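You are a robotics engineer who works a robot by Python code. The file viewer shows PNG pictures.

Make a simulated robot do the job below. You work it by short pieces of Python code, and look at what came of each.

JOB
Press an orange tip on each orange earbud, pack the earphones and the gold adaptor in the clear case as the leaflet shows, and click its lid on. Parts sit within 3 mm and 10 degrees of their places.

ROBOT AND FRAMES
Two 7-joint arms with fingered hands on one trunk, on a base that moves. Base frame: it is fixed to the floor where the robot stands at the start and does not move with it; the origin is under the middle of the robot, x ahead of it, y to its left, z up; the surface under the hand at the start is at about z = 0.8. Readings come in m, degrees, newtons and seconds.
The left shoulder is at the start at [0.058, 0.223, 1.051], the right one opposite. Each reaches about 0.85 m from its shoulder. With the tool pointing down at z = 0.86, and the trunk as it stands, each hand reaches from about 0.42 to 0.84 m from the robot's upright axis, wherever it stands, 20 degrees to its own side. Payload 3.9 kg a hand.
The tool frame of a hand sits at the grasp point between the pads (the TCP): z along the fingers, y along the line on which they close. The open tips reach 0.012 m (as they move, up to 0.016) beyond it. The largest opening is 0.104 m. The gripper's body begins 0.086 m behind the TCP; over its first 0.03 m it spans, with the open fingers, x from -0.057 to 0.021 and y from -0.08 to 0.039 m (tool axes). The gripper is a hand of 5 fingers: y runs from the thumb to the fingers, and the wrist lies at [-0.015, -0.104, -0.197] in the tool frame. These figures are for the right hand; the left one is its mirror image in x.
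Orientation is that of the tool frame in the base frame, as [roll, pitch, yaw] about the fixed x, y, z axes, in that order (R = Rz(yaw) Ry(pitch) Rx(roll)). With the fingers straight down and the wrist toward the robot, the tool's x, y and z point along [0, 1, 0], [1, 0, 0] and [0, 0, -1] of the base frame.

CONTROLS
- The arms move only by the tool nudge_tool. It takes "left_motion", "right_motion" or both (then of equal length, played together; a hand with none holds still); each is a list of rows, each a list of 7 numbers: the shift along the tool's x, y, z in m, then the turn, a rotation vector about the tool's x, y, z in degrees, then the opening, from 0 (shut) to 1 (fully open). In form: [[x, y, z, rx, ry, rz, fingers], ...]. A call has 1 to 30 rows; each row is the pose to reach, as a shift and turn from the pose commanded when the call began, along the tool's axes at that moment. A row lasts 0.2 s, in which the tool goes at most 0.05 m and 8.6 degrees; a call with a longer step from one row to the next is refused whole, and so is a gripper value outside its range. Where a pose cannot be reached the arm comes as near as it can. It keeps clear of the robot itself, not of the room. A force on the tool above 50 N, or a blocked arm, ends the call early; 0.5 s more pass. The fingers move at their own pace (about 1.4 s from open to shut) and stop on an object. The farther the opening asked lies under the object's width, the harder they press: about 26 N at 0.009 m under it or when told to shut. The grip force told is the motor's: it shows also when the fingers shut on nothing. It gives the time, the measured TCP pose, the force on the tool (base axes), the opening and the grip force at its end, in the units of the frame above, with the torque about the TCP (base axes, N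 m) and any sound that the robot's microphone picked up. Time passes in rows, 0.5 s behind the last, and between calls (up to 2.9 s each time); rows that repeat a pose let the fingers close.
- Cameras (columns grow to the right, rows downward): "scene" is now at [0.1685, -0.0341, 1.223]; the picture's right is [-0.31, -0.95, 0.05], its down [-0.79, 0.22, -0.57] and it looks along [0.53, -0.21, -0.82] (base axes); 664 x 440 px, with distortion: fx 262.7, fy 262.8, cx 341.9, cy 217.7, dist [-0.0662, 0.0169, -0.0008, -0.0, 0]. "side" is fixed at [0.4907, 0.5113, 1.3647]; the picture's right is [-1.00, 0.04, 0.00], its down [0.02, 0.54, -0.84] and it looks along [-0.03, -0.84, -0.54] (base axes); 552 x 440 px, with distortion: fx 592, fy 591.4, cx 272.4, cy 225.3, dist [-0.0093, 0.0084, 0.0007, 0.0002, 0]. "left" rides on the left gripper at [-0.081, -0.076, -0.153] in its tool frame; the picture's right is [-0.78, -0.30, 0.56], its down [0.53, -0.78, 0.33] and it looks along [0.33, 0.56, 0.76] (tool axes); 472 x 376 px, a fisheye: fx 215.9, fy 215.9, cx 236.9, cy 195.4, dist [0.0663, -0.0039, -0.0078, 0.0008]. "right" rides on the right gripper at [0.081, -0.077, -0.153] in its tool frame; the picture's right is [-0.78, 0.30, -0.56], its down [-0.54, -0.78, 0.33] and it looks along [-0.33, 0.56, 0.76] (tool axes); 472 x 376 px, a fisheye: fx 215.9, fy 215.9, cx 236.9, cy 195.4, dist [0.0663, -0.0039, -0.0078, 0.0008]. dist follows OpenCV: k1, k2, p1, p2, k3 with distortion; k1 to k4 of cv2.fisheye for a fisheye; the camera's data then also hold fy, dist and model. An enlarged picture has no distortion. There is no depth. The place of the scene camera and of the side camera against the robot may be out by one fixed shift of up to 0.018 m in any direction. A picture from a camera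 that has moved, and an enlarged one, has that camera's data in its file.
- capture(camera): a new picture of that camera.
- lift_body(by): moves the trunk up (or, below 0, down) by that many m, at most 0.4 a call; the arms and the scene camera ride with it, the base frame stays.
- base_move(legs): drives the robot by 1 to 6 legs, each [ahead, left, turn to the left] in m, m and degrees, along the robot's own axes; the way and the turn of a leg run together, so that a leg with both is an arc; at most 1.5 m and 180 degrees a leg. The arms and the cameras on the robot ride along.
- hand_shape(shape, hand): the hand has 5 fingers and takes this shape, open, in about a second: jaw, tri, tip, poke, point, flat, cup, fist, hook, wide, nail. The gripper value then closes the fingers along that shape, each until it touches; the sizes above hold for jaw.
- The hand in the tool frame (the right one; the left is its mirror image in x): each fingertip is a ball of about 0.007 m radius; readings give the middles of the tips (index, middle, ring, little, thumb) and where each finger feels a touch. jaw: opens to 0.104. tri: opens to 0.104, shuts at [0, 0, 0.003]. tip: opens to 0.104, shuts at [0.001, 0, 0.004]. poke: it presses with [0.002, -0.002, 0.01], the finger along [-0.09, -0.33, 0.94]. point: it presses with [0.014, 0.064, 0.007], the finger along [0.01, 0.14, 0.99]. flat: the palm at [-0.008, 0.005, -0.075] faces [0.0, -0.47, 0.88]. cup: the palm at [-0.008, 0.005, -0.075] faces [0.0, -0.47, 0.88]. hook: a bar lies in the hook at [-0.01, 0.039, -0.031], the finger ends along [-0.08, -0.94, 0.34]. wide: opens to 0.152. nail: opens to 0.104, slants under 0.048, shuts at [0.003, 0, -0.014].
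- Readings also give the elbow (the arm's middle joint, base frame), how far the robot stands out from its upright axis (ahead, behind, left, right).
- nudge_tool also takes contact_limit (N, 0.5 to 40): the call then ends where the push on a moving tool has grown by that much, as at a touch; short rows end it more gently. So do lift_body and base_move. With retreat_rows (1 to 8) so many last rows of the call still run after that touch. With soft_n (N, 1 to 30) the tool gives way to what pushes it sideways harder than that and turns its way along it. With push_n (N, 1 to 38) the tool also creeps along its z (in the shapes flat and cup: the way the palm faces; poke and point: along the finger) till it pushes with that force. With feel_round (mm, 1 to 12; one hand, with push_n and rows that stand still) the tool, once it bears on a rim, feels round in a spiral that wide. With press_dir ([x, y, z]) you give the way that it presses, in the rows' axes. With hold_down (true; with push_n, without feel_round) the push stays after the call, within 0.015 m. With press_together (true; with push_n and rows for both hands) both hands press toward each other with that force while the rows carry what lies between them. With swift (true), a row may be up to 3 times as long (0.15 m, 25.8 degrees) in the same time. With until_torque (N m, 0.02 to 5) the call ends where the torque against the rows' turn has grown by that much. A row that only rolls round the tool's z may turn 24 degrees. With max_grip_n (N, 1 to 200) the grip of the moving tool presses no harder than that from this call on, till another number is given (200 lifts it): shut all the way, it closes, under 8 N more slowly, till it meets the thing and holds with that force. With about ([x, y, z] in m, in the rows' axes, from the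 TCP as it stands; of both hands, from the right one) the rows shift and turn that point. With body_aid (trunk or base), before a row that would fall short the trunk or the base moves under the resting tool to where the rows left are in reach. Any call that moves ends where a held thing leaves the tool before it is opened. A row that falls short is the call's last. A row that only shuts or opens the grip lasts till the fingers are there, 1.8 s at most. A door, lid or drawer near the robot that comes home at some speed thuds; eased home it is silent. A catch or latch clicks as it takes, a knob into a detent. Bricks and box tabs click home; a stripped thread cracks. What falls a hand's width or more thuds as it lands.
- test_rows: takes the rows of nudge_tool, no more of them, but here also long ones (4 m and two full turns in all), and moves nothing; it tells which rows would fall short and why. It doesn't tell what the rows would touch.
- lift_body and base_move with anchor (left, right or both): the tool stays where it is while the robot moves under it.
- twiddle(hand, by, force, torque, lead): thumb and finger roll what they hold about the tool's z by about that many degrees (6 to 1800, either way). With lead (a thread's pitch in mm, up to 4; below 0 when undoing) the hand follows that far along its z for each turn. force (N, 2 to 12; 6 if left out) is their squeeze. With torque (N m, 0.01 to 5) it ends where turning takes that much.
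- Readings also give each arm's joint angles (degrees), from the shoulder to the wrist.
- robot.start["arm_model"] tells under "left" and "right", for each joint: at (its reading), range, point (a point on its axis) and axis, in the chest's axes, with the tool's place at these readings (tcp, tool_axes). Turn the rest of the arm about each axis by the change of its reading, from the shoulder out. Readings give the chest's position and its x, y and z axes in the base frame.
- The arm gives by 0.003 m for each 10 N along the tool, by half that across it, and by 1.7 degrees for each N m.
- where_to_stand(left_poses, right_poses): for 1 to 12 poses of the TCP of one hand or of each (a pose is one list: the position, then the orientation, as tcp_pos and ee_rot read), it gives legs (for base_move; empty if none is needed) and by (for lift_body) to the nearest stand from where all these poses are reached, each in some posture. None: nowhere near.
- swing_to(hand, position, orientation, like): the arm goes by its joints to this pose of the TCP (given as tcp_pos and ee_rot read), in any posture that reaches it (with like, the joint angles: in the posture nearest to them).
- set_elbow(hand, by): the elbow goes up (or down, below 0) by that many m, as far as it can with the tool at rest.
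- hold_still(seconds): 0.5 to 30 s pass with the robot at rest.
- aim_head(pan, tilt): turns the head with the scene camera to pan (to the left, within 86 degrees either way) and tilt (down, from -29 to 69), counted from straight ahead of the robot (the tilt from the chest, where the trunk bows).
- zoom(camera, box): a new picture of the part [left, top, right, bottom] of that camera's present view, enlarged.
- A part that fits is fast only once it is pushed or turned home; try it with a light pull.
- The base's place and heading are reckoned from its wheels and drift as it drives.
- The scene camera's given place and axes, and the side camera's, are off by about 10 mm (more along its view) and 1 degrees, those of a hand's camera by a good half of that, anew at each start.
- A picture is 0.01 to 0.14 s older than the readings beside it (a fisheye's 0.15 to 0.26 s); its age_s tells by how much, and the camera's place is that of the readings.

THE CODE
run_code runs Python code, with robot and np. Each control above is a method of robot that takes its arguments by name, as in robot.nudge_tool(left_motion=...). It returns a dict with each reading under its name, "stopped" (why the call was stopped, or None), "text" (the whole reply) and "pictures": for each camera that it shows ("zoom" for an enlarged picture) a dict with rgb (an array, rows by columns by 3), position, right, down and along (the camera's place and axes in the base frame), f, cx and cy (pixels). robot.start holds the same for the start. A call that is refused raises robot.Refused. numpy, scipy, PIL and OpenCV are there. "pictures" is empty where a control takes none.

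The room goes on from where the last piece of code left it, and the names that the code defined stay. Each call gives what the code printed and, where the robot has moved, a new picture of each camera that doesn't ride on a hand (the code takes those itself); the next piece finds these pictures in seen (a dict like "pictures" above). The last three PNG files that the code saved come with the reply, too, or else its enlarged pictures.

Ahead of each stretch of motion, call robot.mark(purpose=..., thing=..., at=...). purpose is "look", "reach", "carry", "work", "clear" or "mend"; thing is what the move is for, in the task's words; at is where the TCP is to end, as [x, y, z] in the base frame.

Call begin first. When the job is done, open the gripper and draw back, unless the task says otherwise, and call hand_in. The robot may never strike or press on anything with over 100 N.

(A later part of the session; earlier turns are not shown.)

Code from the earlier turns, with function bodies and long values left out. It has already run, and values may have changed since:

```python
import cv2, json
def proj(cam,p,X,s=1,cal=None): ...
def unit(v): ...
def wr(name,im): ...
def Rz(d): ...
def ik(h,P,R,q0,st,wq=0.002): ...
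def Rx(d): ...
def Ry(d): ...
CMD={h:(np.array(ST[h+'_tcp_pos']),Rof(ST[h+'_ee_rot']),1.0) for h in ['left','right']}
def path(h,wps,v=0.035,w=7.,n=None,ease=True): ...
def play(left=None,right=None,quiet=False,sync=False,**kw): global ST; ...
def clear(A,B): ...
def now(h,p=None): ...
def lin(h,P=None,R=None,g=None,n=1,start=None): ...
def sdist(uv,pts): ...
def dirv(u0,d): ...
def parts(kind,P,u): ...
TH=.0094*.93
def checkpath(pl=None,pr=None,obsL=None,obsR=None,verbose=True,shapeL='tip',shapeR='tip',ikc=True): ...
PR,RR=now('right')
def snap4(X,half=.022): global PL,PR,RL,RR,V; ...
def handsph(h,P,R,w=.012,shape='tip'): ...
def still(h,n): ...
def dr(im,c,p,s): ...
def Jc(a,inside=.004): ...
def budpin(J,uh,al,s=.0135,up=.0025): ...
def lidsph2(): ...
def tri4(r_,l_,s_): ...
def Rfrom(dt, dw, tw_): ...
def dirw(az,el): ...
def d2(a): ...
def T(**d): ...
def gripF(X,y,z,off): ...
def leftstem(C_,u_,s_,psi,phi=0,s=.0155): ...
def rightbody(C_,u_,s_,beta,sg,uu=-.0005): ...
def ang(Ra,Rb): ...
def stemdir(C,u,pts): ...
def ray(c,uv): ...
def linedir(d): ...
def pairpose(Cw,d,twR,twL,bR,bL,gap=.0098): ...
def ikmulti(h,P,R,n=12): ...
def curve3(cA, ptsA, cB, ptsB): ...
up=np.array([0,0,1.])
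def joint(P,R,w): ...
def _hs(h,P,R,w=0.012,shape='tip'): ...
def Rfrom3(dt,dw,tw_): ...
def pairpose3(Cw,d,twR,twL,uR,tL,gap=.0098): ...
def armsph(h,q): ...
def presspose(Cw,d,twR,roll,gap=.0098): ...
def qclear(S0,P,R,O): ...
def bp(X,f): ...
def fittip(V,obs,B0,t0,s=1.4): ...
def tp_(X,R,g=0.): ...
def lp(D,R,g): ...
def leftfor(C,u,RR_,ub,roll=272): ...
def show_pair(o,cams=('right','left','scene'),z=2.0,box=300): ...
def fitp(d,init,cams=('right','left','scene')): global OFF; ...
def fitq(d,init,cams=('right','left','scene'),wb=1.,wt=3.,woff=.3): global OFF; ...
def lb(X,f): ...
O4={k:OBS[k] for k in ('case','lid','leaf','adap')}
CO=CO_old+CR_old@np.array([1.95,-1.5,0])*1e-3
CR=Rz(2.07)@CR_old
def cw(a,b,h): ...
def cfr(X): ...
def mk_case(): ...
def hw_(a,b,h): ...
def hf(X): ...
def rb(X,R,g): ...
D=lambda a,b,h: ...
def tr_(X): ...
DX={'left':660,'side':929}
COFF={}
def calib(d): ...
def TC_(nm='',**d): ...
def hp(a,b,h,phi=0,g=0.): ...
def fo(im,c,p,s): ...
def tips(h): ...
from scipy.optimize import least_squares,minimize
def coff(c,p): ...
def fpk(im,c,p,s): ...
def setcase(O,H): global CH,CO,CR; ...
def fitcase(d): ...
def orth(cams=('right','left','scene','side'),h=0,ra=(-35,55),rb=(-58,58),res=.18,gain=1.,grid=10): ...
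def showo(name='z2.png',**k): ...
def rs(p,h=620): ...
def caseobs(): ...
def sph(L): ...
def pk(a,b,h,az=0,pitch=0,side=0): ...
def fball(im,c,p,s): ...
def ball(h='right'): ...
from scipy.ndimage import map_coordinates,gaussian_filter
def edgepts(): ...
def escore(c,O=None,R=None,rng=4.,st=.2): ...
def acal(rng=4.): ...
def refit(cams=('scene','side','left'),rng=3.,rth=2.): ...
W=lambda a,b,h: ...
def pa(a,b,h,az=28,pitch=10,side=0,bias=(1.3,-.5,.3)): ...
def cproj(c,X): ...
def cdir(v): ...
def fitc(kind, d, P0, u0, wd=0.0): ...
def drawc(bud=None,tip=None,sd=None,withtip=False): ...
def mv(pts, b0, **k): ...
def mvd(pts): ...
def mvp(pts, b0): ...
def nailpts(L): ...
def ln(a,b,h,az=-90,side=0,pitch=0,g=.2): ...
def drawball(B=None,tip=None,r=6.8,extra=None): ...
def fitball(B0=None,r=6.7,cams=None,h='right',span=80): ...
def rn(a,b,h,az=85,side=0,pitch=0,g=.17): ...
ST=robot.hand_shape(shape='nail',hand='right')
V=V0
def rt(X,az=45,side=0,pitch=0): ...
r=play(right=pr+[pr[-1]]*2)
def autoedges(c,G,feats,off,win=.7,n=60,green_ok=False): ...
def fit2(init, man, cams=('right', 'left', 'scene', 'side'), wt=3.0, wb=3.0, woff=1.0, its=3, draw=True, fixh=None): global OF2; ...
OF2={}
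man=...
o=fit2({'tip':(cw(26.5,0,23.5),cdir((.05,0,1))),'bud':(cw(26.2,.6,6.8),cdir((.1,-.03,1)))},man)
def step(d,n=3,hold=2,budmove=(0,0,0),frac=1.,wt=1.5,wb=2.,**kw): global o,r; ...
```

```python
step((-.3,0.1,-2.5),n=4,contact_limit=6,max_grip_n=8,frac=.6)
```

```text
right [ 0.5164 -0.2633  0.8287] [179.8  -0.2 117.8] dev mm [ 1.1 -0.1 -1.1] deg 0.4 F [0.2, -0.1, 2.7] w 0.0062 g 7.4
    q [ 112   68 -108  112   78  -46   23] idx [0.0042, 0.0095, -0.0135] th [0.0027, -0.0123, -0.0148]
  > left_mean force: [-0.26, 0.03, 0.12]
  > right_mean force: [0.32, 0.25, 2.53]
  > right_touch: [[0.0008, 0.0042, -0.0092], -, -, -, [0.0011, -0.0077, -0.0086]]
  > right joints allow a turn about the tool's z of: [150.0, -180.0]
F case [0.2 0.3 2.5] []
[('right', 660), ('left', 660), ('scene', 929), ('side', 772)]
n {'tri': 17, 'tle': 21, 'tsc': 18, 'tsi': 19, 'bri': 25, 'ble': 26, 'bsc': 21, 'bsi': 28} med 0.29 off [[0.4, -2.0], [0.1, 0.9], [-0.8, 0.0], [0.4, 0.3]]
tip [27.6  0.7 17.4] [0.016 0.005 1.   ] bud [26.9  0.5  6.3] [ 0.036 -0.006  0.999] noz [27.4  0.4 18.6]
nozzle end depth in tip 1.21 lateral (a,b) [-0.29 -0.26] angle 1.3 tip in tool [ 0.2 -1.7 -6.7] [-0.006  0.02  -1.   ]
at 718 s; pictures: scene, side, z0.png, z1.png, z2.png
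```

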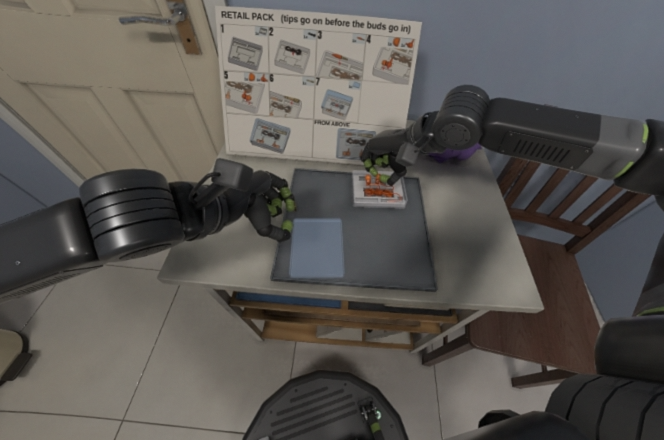

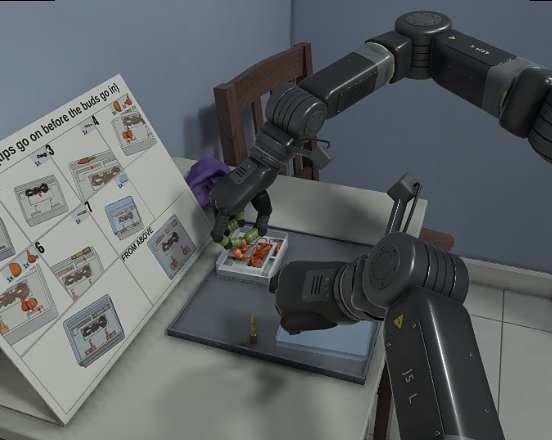

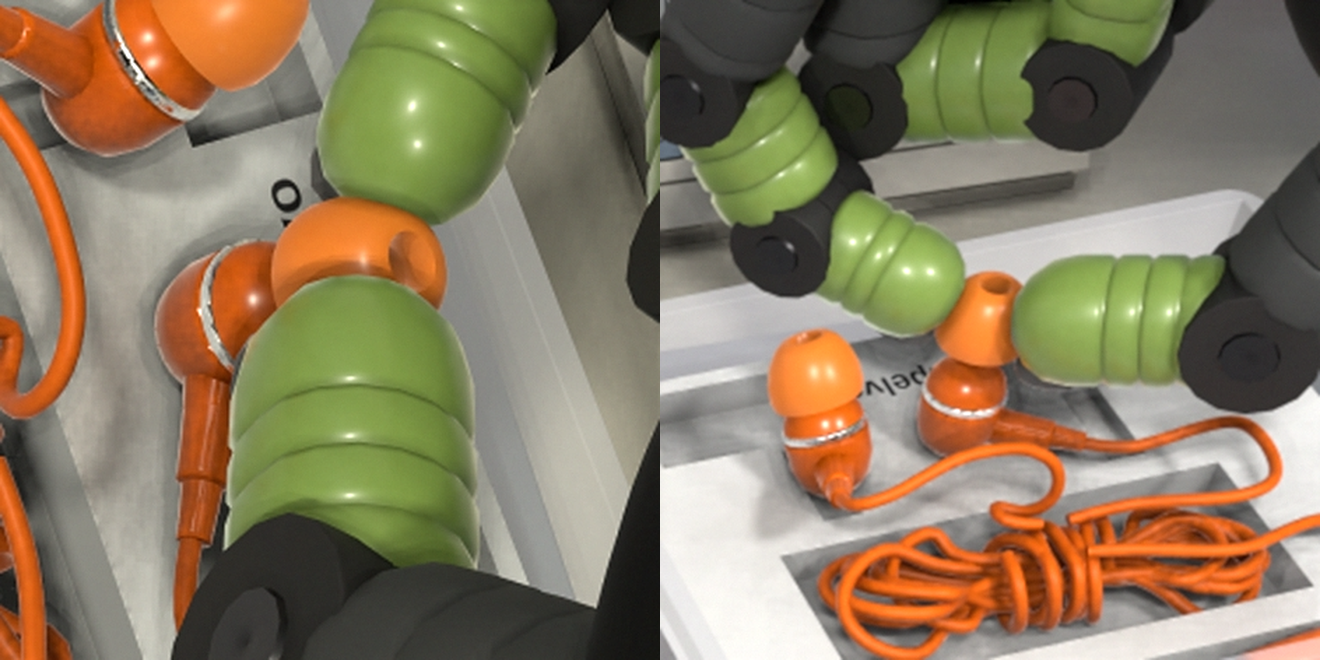

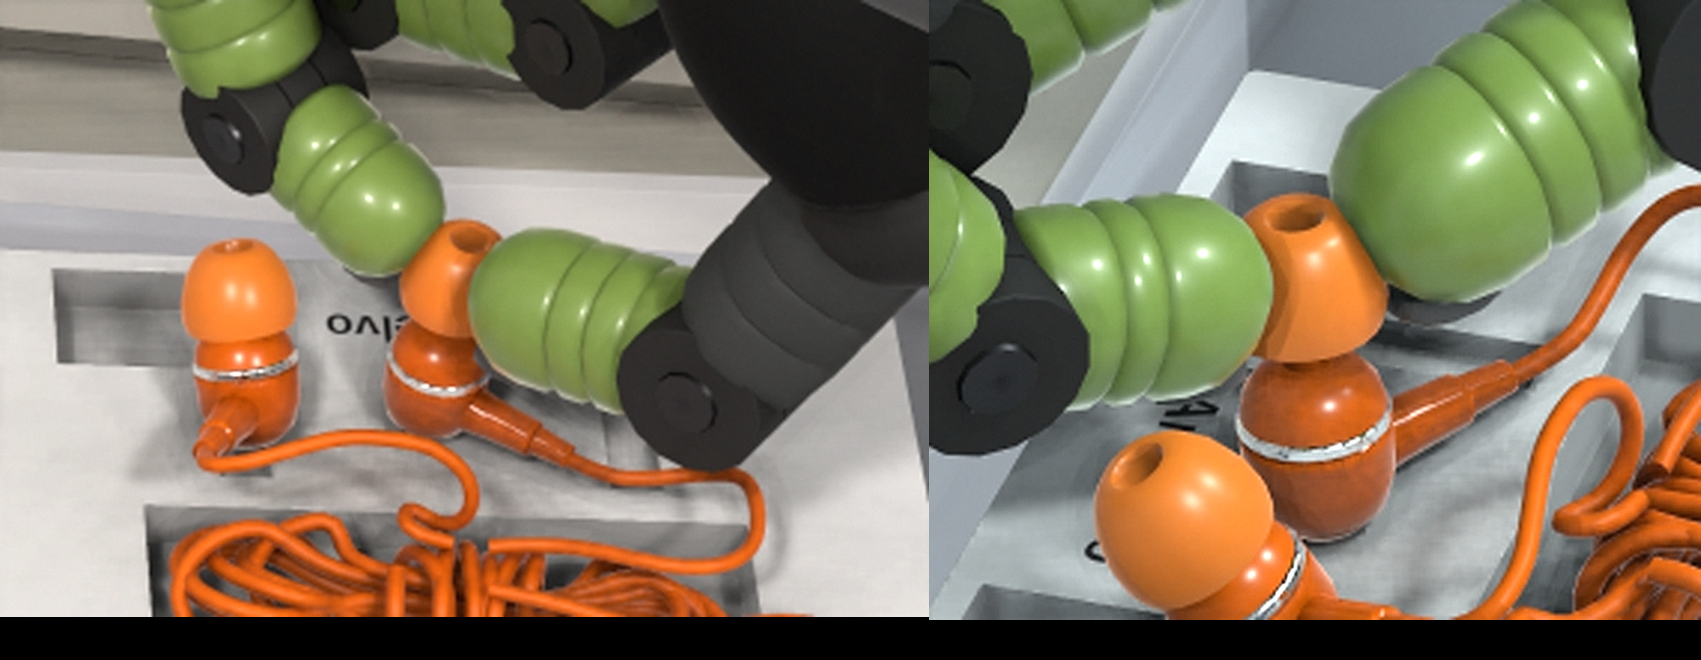

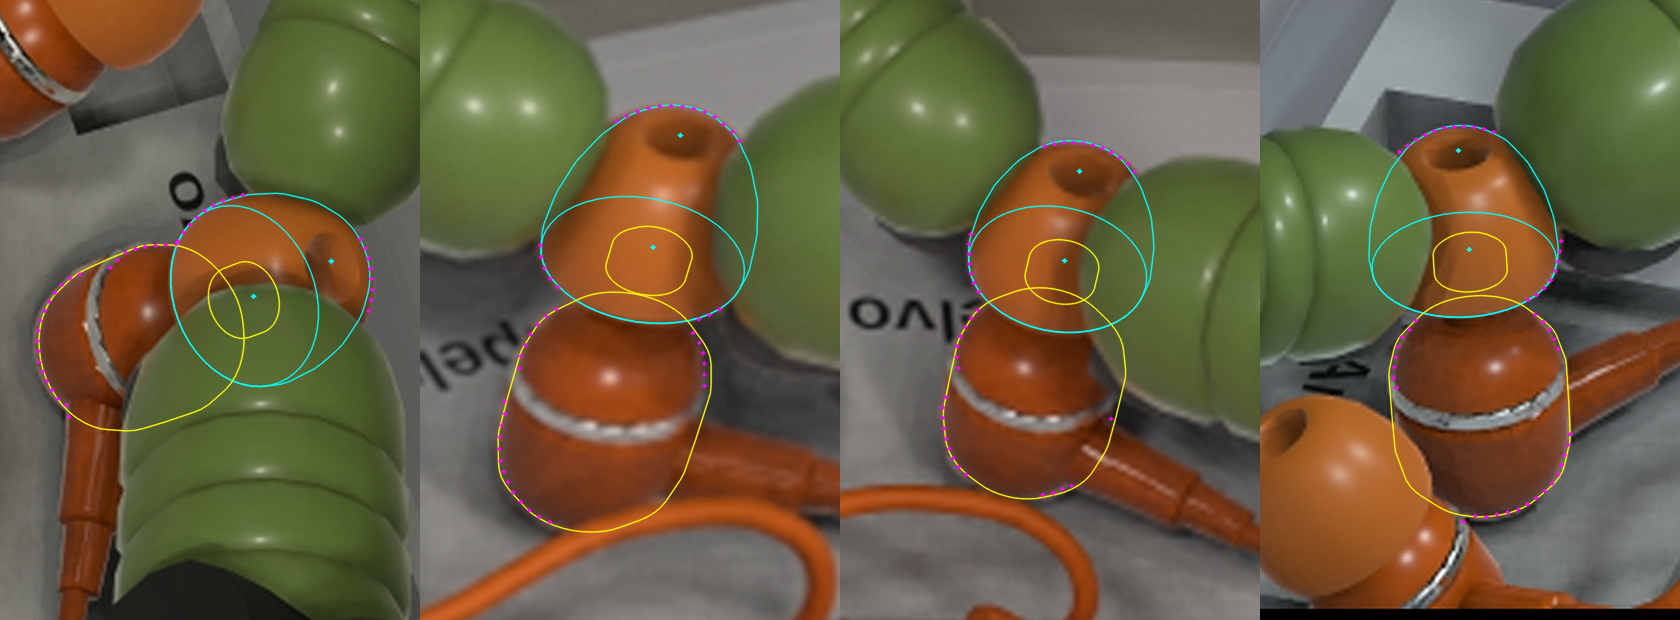

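```python
step((-.35,-0.1,-2.8),n=3,contact_limit=6,frac=.7)
```

```text
right [ 0.5152 -0.2623  0.8269] [179.8  -0.2 117.8] dev mm [ 0.3  0.9 -0.1] deg 0.4 F [0.4, -0.1, 3.4] w 0.0067 g 7.9
    q [ 111   68 -108  112   78  -46   23] idx [0.0042, 0.0095, -0.0135] th [0.0027, -0.0123, -0.0148]
  > left_mean force: [-0.23, -0.58, -0.41]
  > right_mean force: [-0.23, 0.06, 2.87]
  > right_touch: [[0.0014, 0.0035, -0.0087], -, -, -, [0.0006, -0.0068, -0.009]]
  > right joints allow a turn about the tool's z of: [150.0, -180.0]
  > heard: snap
F case [-0.2 -0.   2.9] []
[('right', 660), ('left', 660), ('scene', 929), ('side', 772)]
n {'tri': 17, 'tle': 18, 'tsc': 17, 'tsi': 17, 'bri': 23, 'ble': 20, 'bsc': 19, 'bsi': 18} med 0.24 off [[0.1, -1.7], [0.1, 0.8], [-0.8, 0.2], [0.3, 0.4]]
tip [27.5  0.7 14.3] [ 0.043 -0.011  0.999] bud [27.3  0.4  6.5] [ 0.072 -0.033  0.997] noz [28.2 -0.  18.7]
nozzle end depth in tip 4.47 lateral (a,b) [ 0.46 -0.67] angle 2.1 tip in tool [ 0.8 -2.1 -8. ] [-0.037  0.028 -0.999]
at 719 s; pictures: scene, side, z0.png, z1.png, z2.png
```

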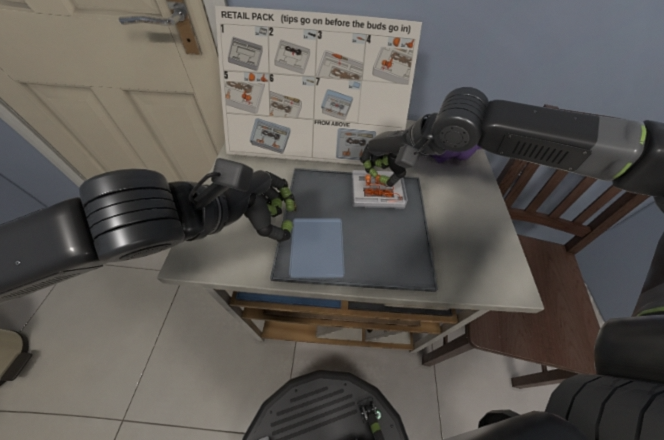

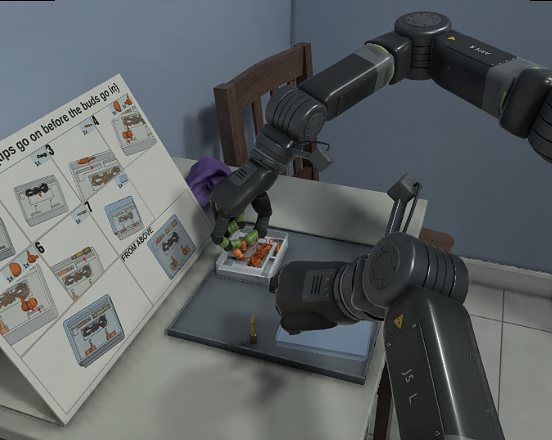

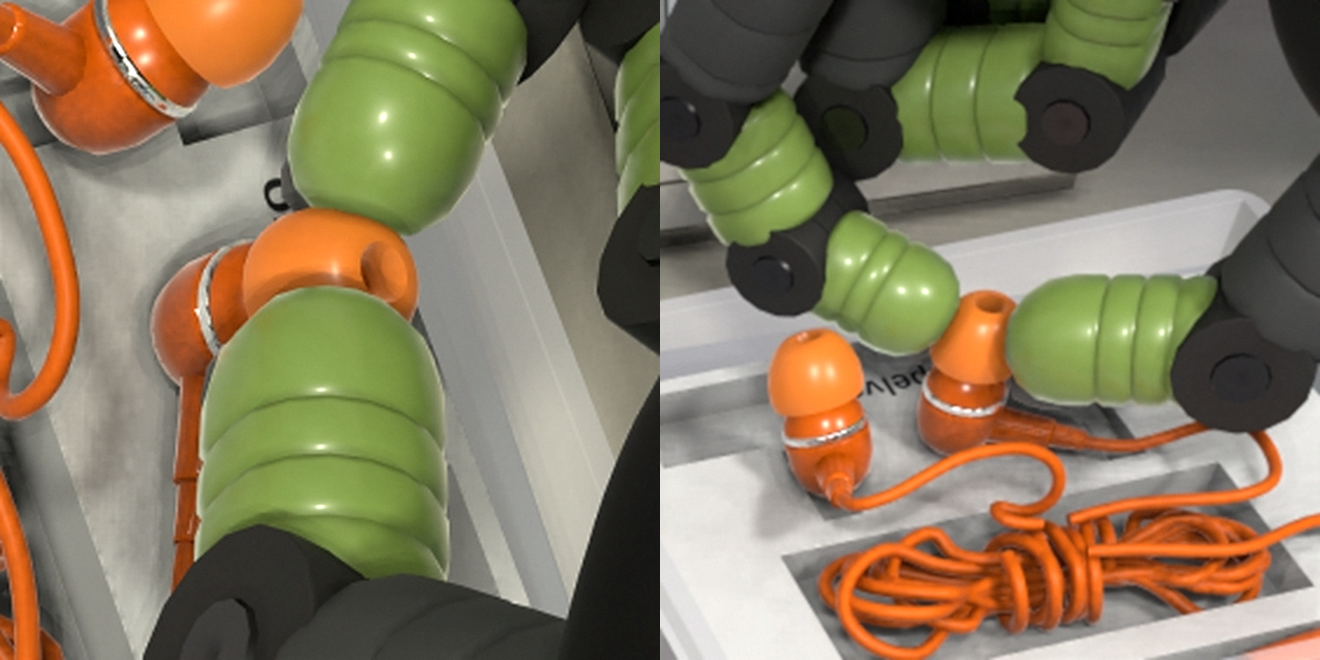

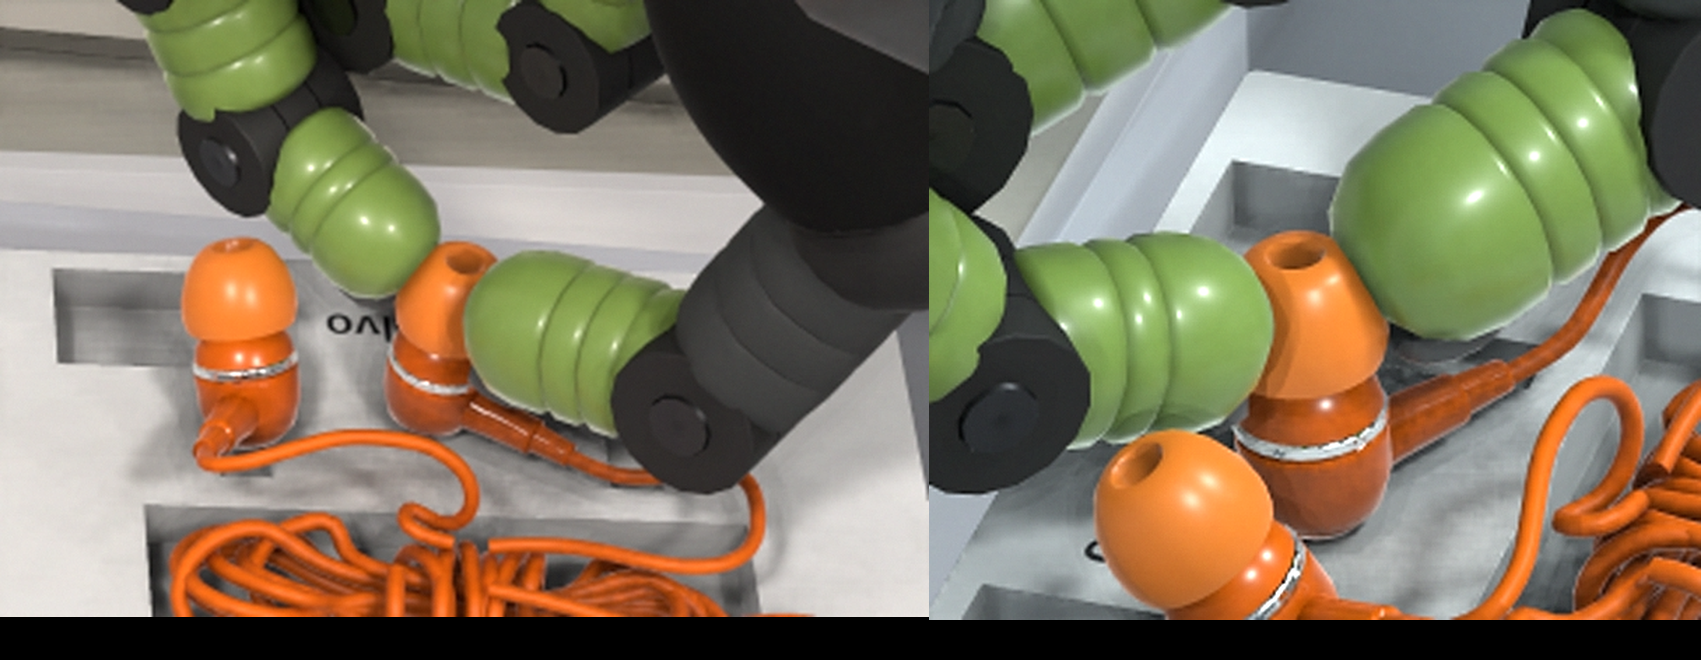

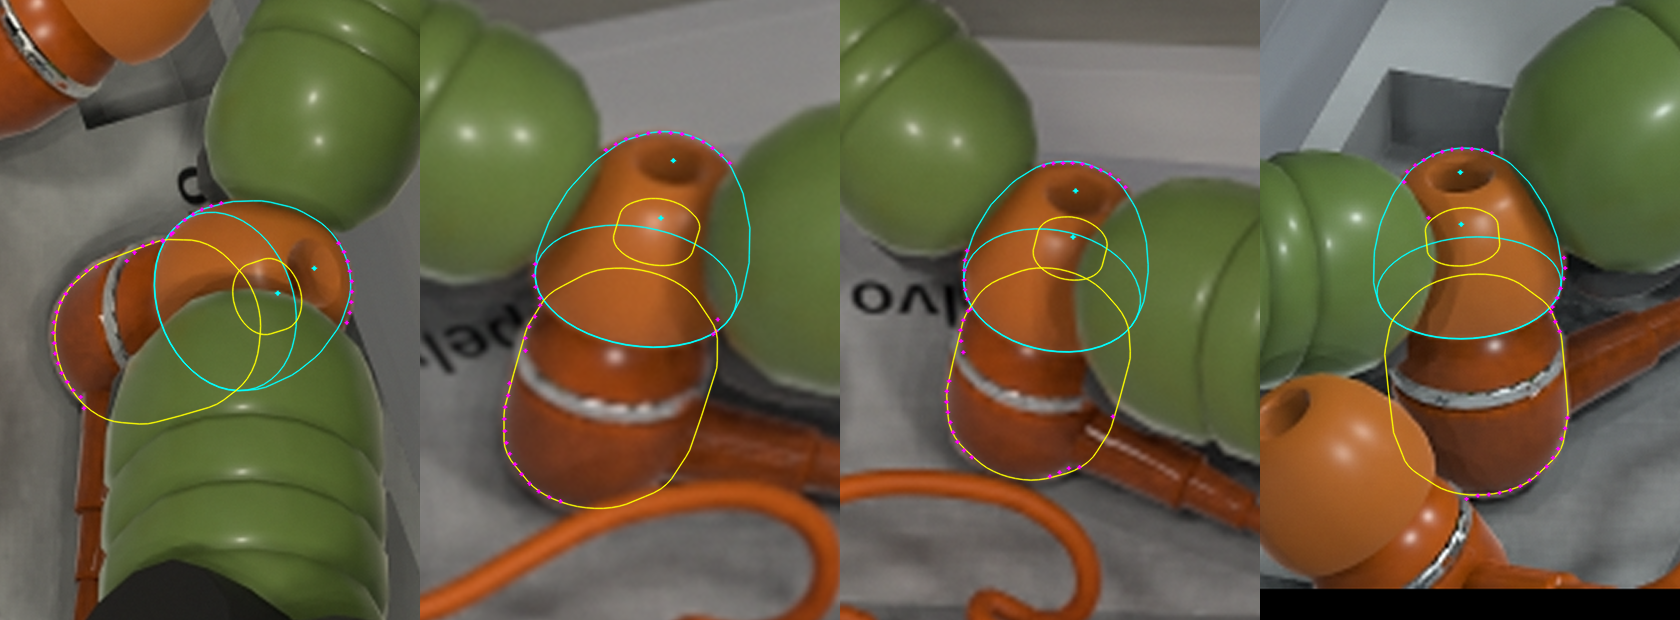

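```python
step((-.1,0.,-1.3),n=2,hold=1,contact_limit=3.5,frac=.4)
step((0.,0.,6.5),n=3,hold=1,budmove=(0,0,3.5),frac=.7)
```

```text
right [ 0.5159 -0.2638  0.8251] [179.7  -0.2 117.8] dev mm [ 1.1 -0.6 -0.6] deg 0.4 F [0.0, 0.3, 4.6] w 0.0067 g 7.9
    q [ 111   68 -108  112   77  -46   23] idx [0.0042, 0.0095, -0.0135] th [0.0027, -0.0123, -0.0148]
  > right_touch: [[0.0011, 0.0039, -0.0088], -, -, -, [0.0015, -0.0068, -0.0088]]
  > right joints allow a turn about the tool's z of: [150.0, -180.0]
F case [0. 0. 0.] []
[('right', 660), ('left', 660), ('scene', 929), ('side', 772)]
n {'tri': 17, 'tle': 18, 'tsc': 17, 'tsi': 17, 'bri': 22, 'ble': 17, 'bsc': 19, 'bsi': 16} med 0.23 off [[0.1, -1.7], [0.1, 1.0], [-0.8, 0.1], [0.2, 0.4]]
tip [27.5  0.7 13.6] [ 0.064 -0.029  0.998] bud [27.4  0.3  6.7] [ 0.056 -0.045  0.997] noz [28.1 -0.2 19. ]
nozzle end depth in tip 5.41 lateral (a,b) [ 0.18 -0.74] angle 1.0 tip in tool [ 0.7 -1.9 -7.6] [-0.062  0.031 -0.998]
right [ 0.5143 -0.2621  0.8302] [180.   -0.2 117.7] dev mm [-0.5  1.1 -2. ] deg 0.2 F [-0.1, 0.3, -0.3] w 0.006 g 8.0
    q [ 112   68 -108  113   78  -47   23] idx [0.0042, 0.0095, -0.0135] th [0.0027, -0.0123, -0.0148]
  > right_touch: [[0.0009, 0.0045, -0.0078], -, -, -, [0.0026, -0.0068, -0.0105]]
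  > right joints allow a turn about the tool's z of: [150.0, -180.0]
F case [0. 0. 0.] []
[('right', 660), ('left', 660), ('scene', 929), ('side', 772)]
n {'tri': 18, 'tle': 18, 'tsc': 16, 'tsi': 16, 'bri': 20, 'ble': 32, 'bsc': 25, 'bsi': 20} med 0.27 off [[0.6, -0.7], [-0.0, 1.2], [-0.8, -0.1], [0.4, -0.0]]
tip [26.3  0.3 17.2] [ 0.062 -0.037  0.997] bud [26.7 -0.3 10.5] [ 0.051 -0.02   0.998] noz [27.3 -0.5 22.8]
nozzle end depth in tip 5.62 lateral (a,b) [ 0.73 -0.65] angle 1.2 tip in tool [ 2.  -1.5 -7.8] [-0.067  0.022 -0.998]
at 721 s; pictures: scene, side, z0.png, z1.png, z2.png
```

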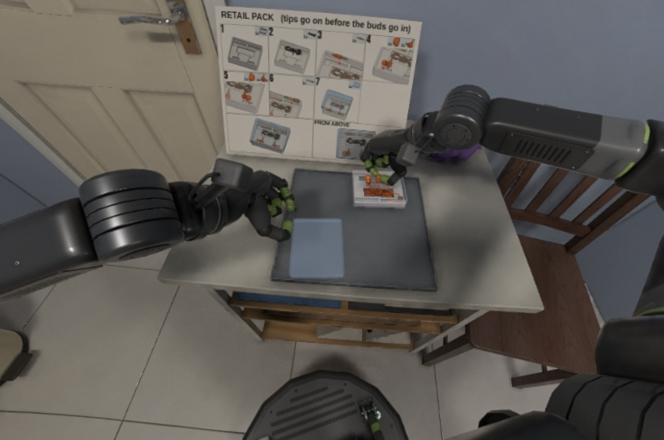

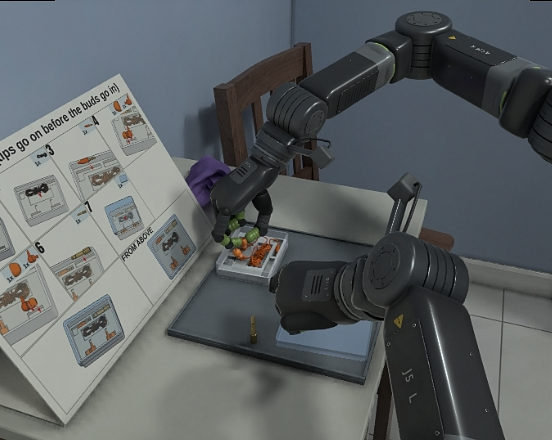

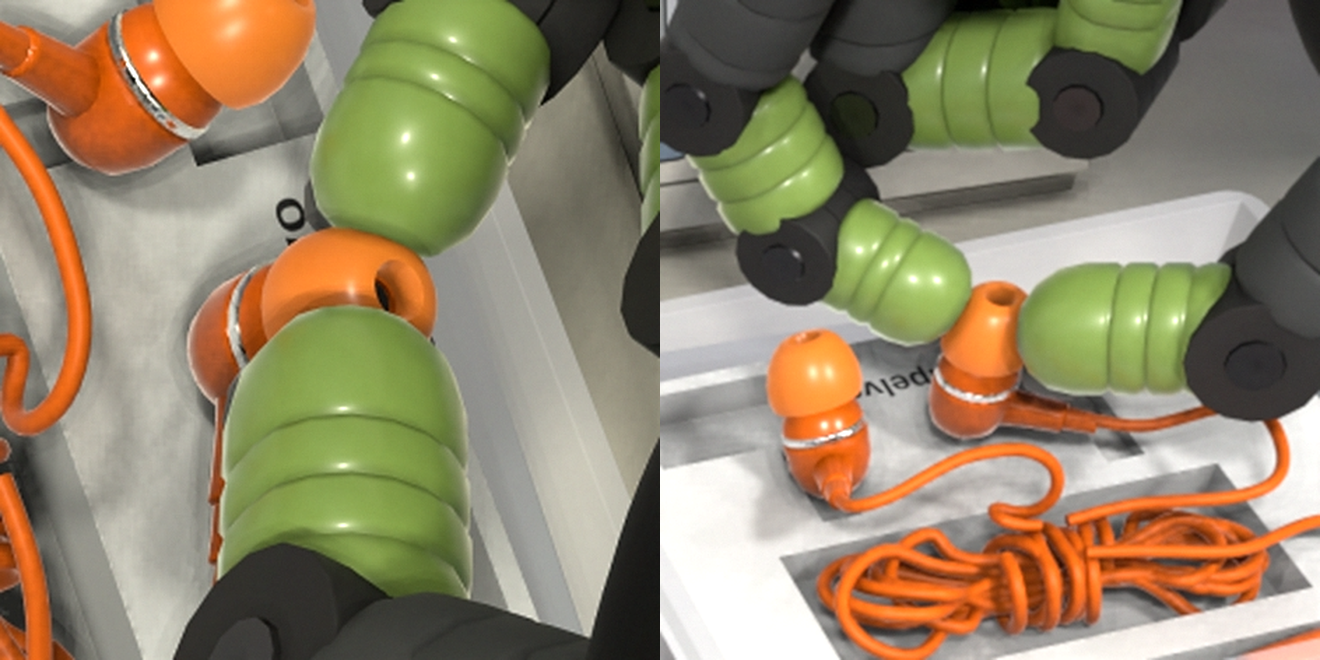

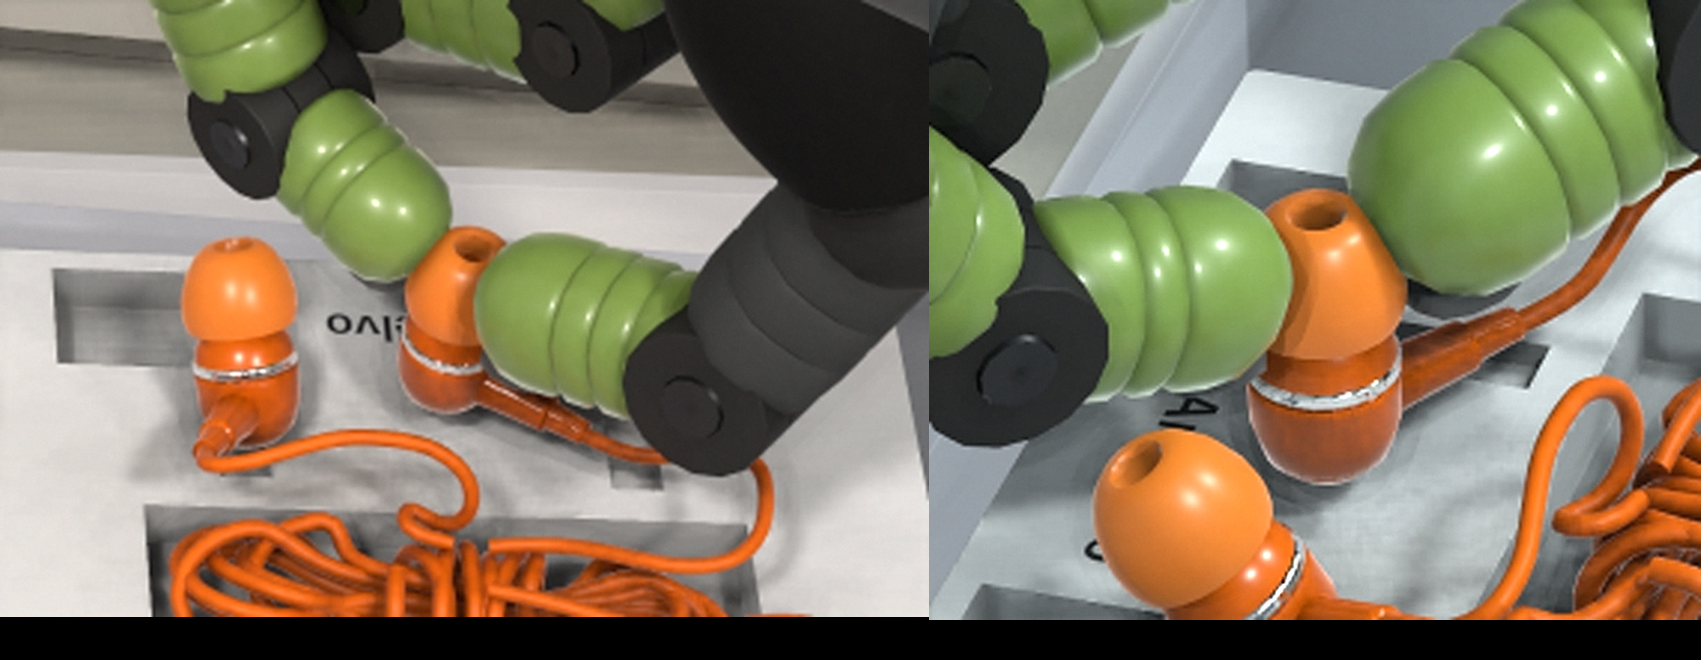

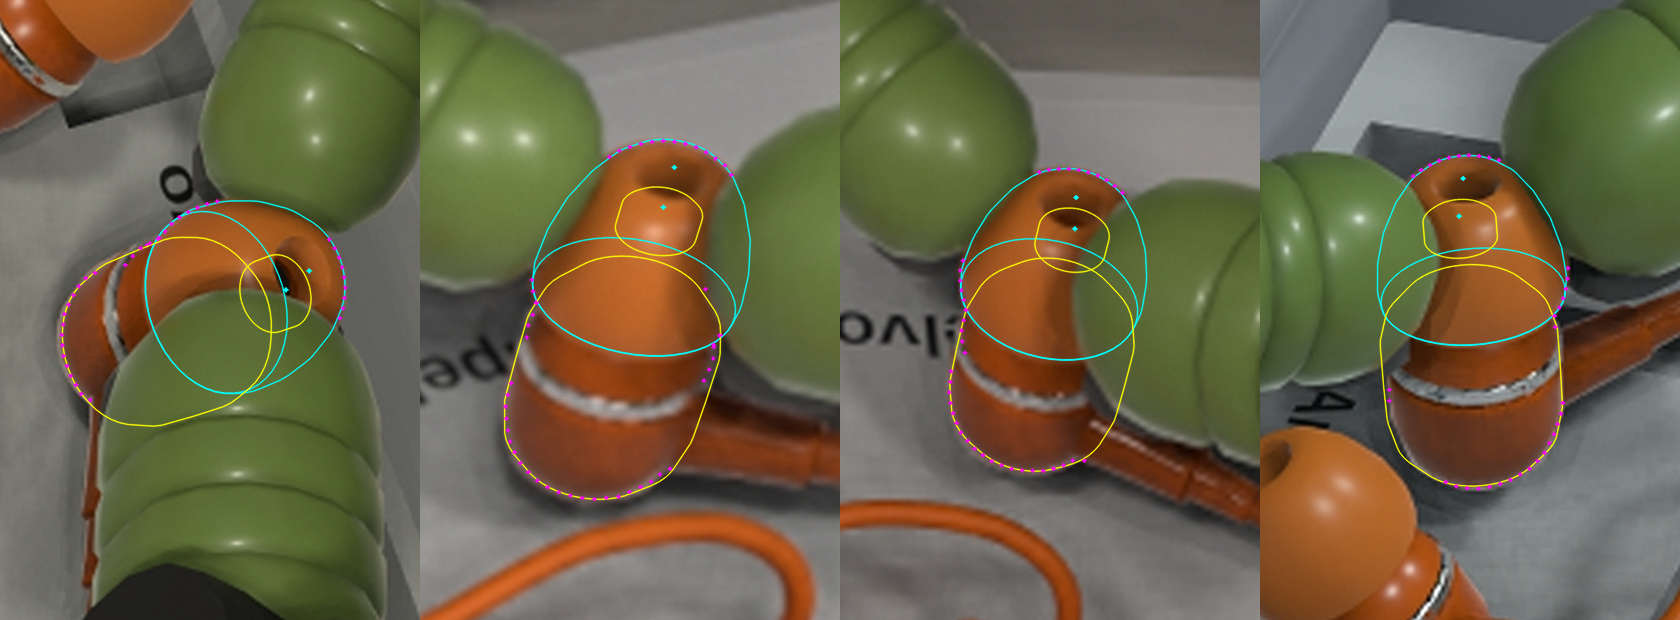

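```python
COFF['right']=OF2['right'].copy()
Se=TC_('stemL',left=(1098,421),scene=(587,436),side=(1520,318))
C,u=o['bud'];sd=Se-C;sd=unit(sd-u*(sd@u));print('stem dir',(sd@CR).round(3),np.degrees(np.arctan2(*(sd@CR)[[1,0]])),'u of stem end',(Se-C)@u*1e3,'len',np.linalg.norm(Se-C)*1e3)
P0,R0c,_=CMD['right']
CB=(C-P0)@R0c;FB=R0c.T@np.c_[sd,np.cross(u,sd),u]
def budpose(a,b,h,yaw=180,pitch=0,lean=0):
    # stem heading yaw (case frame), stem end down by pitch, tip leaning toward -b by lean
    F=CR@Rx(lean)@Rz(yaw)@Ry(pitch);R=F@FB.T;return (cw(a,b,h)-R@CB,R,0.)
WALL=np.array([np.r_[cw(50.9,b,11.0),.0012] for b in np.arange(-52,52,1.)])
for yaw,pt,ln_,h in ((180,7,0,3.3),(175,7,0,3.3),(175,7,8,3.5),(175,9,0,3.),(175,12,0,4.)):
    P,R,g=budpose(39.7,-21.5,h,yaw,pt,ln_);S=handsph('right',P,R,.007,'nail')
    q,e1,e2,m=ik('right',P,R,np.array(ST['right_joint angles']),ST)
    print(yaw,pt,ln_,'wall',clear(S,WALL),'leaf',clear(S,O4['leaf'])[0],'ik',round(e1,1),round(m),'az',np.degrees(np.arctan2(*(R[:,1]@CR)[[1,0]])).round(),'lowest',round((S[:,2]-S[:,3]-CO[2]).min()*1e3,1))
```

```text
stemL [ 15.9 -13.6   9.5] [ 0.2  0.1 -0.2 -0.1 -0.1  0. ]
stem dir [-0.627 -0.779  0.017] -128.80201330071904 u of stem end -1.2665199704012844 len 17.149279622544462
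180 7 0 wall (np.float64(1.1), 0, 32) leaf 27.7 ik 0.0 22 az -6.0 lowest 9.8
175 7 0 wall (np.float64(1.1), 0, 31) leaf 27.8 ik 0.0 23 az -11.0 lowest 9.8
175 7 8 wall (np.float64(1.3), 0, 29) leaf 27.3 ik 0.0 22 az -12.0 lowest 10.4
175 9 0 wall (np.float64(1.3), 0, 31) leaf 29.7 ik 0.0 22 az -11.0 lowest 9.2
175 12 0 wall (np.float64(2.9), 0, 31) leaf 32.9 ik 0.0 20 az -11.0 lowest 9.6
at 721 s; pictures: none, as the robot has not moved
```

```python
pr=path('right',[budpose(31,-7,11.5,218,2,2),budpose(37.5,-18,10.5,192,5,6),budpose(39.5,-21.3,8.5,177,7,8)],v=.005,w=6)
checkpath(None,pr,None,dict(O4,budR=sph([(30.5,23,15.3,6.2)]),wall=WALL),shapeL='nail',shapeR='nail')
robot.mark(purpose='carry',thing='left earbud, into its pocket',at=budpose(39.7,-21.5,3.5,177,7,8)[0].tolist())
r=play(right=pr+[pr[-1]]*1,contact_limit=3)
snap4(cw(20,-10,0),.05);refit();snap4(cw(35,-21,7),.026)
```

```text
11 rows {'r-case': (6.4, 10), 'r-lid': (116.7, 10), 'r-leaf': (30.8, 10), 'r-adap': (148.6, 10), 'r-budR': (7.1, 0), 'r-wall': (6.3, 10), 'r-low': (27.6, 10), 'r-ikerr': (-0.0, 10), 'r-margin': (21.0, 9), 'r-tab': (153.0, 6), 'hands': (107.0, 10)} {'left': [82, 33, -73, 126, 52, -65, 90], 'right': [91, 64, -87, 123, 40, -81, 92]}
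right [ 0.5207 -0.29    0.8274] [173.3  -5.6  62.9] dev mm [ 1.1 -0.6 -3. ] deg 0.3 F [-0.6, 0.1, 0.8] w 0.0055 g 7.9
    q [ 104   63 -104  123   42  -77   98] idx [0.0042, 0.0095, -0.0135] th [0.0029, -0.0136, -0.0151]
  > right_touch: [[0.0007, 0.0036, -0.0075], -, -, -, [0.0023, -0.0066, -0.0098]]
  > right joints allow a turn about the tool's z of: [90.0, -240.0]
[('right', 660), ('left', 660), ('scene', 929), ('side', 772)]
case moved [0.18 0.01 0.19] score 261 CH -17.4
offsets right [-0.4 -2.2] (54) | left [-0.6  0.8] (84) | scene [-1.  0.] (91) | side [0.4 0. ] (86)
[('right', 660), ('left', 660), ('scene', 929), ('side', 772)]
at 724 s; pictures: scene, side, z0.png, z1.png
```

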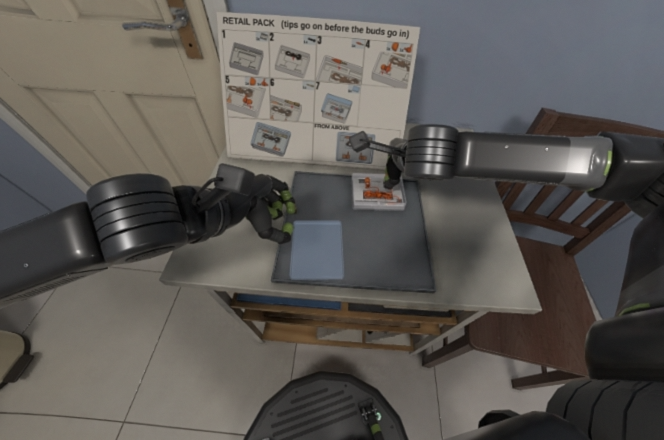

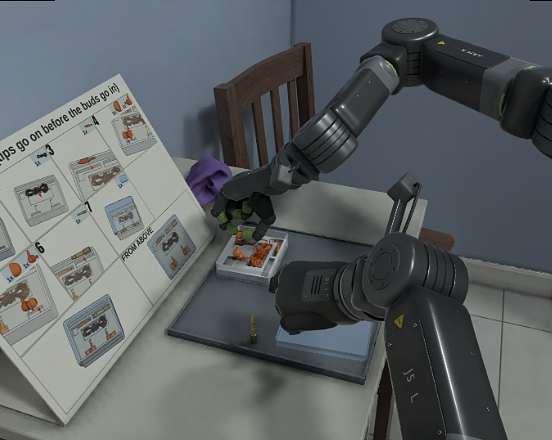

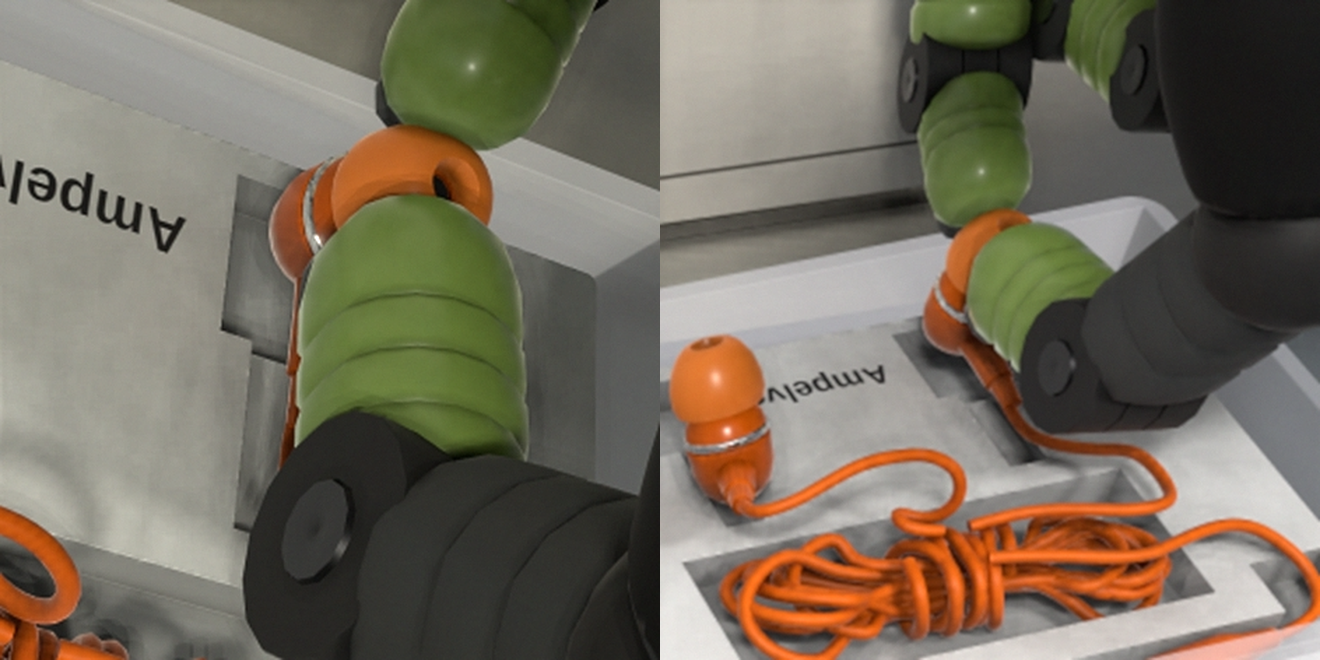

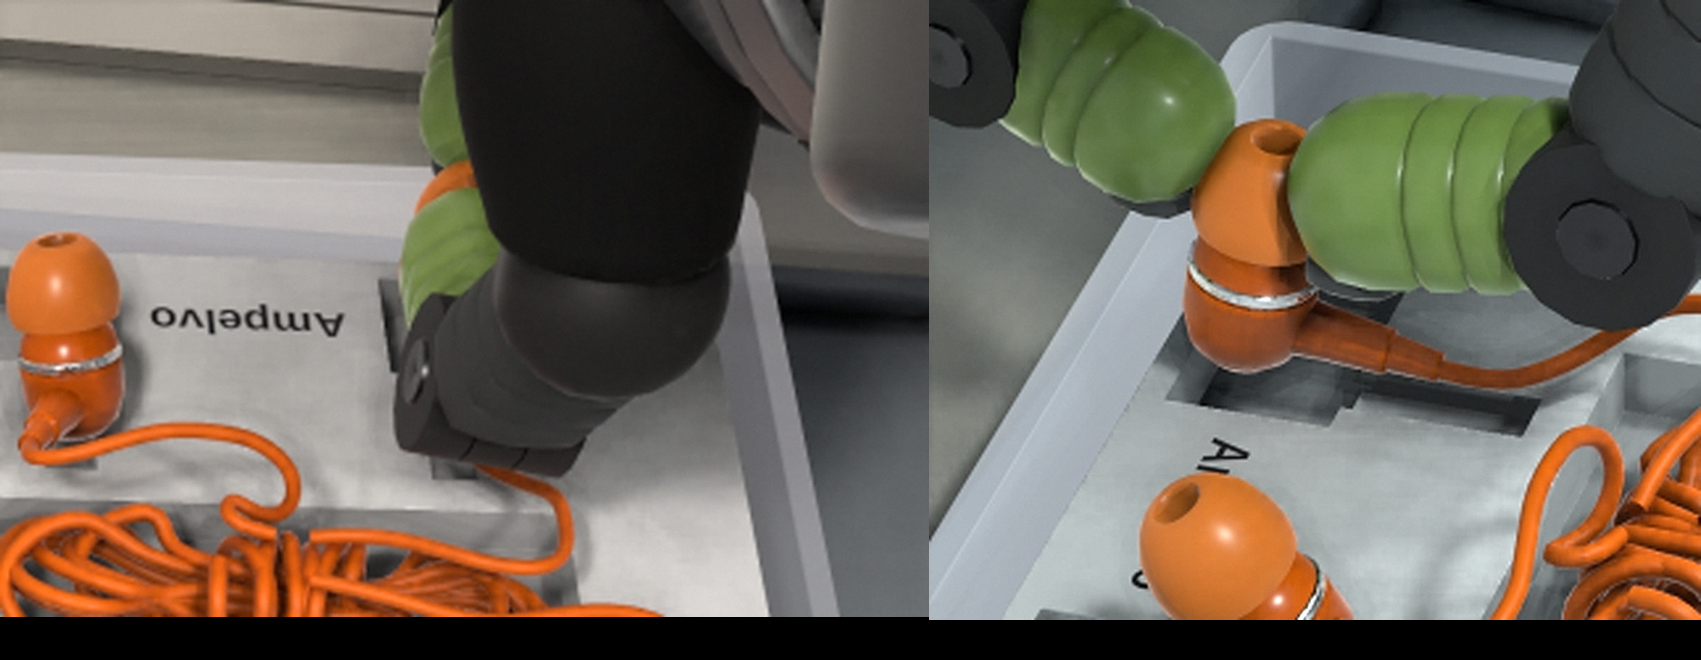

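```python
OF2={}
man={('tip','right'):{'hole':[(455,180)]},('tip','side'):{'hole':[(1276,138)]},('bud','side'):{'ring':[(1195,272),(1225,294),(1270,302),(1305,295)]},('bud','right'):{'ring':[(325,163),(308,200),(315,240)]},('bud','left'):{'ring':[(939,295),(955,314)]}}
F=RR@FB;Cg=PR+RR@CB
o=fit2({'tip':(Cg+F[:,2]*.0069,F[:,2]),'bud':(Cg,F[:,2])},man,cams=('right','left','side'),wt=1.5,wb=1.5,woff=.4)
Se=TC_('stemL',left=(1012,403),side=(1441,366),right=(290,455))
```

```text
n {'tri': 18, 'tle': 12, 'tsi': 17, 'bri': 20, 'ble': 21, 'bsi': 28} med 0.30 off [[-0.2, -1.8], [-0.6, 0.8], [0.4, 0.4]]
tip [ 40.3 -22.1  14.8] [-0.128 -0.118  0.985] bud [ 41.3 -22.5   8.1] [-0.173 -0.031  0.984] noz [ 39.2 -22.9  20.2]
nozzle end depth in tip 5.54 lateral (a,b) [-0.32 -0.12] angle 5.6 tip in tool [-0.1 -1.9 -6.2] [-0.041  0.012 -0.999]
stemL [ 23.3 -20.6   4.7] [ 0.1  0.9  1.1 -0.3  0.1 -1.7]
at 724 s; pictures: z2.png
```

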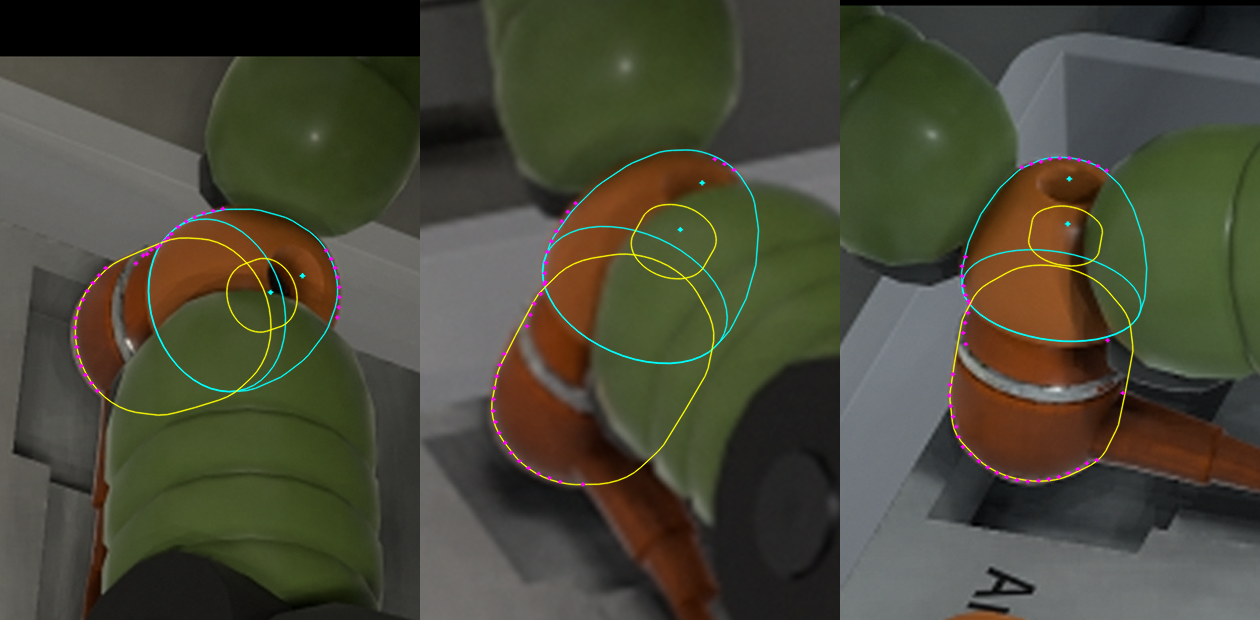

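```python
pr=path('right',mvd([(-1.2,.3,-1.5),(-1.4,.4,-4.6)]),v=.0016,w=5)
r=play(right=pr+[pr[-1]]*1,contact_limit=1.8)
snap4(cw(35,-21,5),.026)
```

```text
right [ 0.5192 -0.2882  0.8238] [173.3  -5.6  63. ] dev mm [ 0.8  0.4 -2. ] deg 0.3 F [-0.5, -0.4, 1.4] w 0.0056 g 7.6
    q [ 104   63 -104  123   41  -76   99] idx [0.0042, 0.0074, -0.0143] th [0.0032, -0.0126, -0.0144]
  > right_touch: [[0.0028, 0.0041, -0.0094], -, -, -, [0.0017, -0.0066, -0.0109]]
  > right joints allow a turn about the tool's z of: [90.0, -240.0]
[('right', 660), ('left', 660), ('scene', 929), ('side', 772)]
at 725 s; pictures: scene, side, z0.png, z1.png
```

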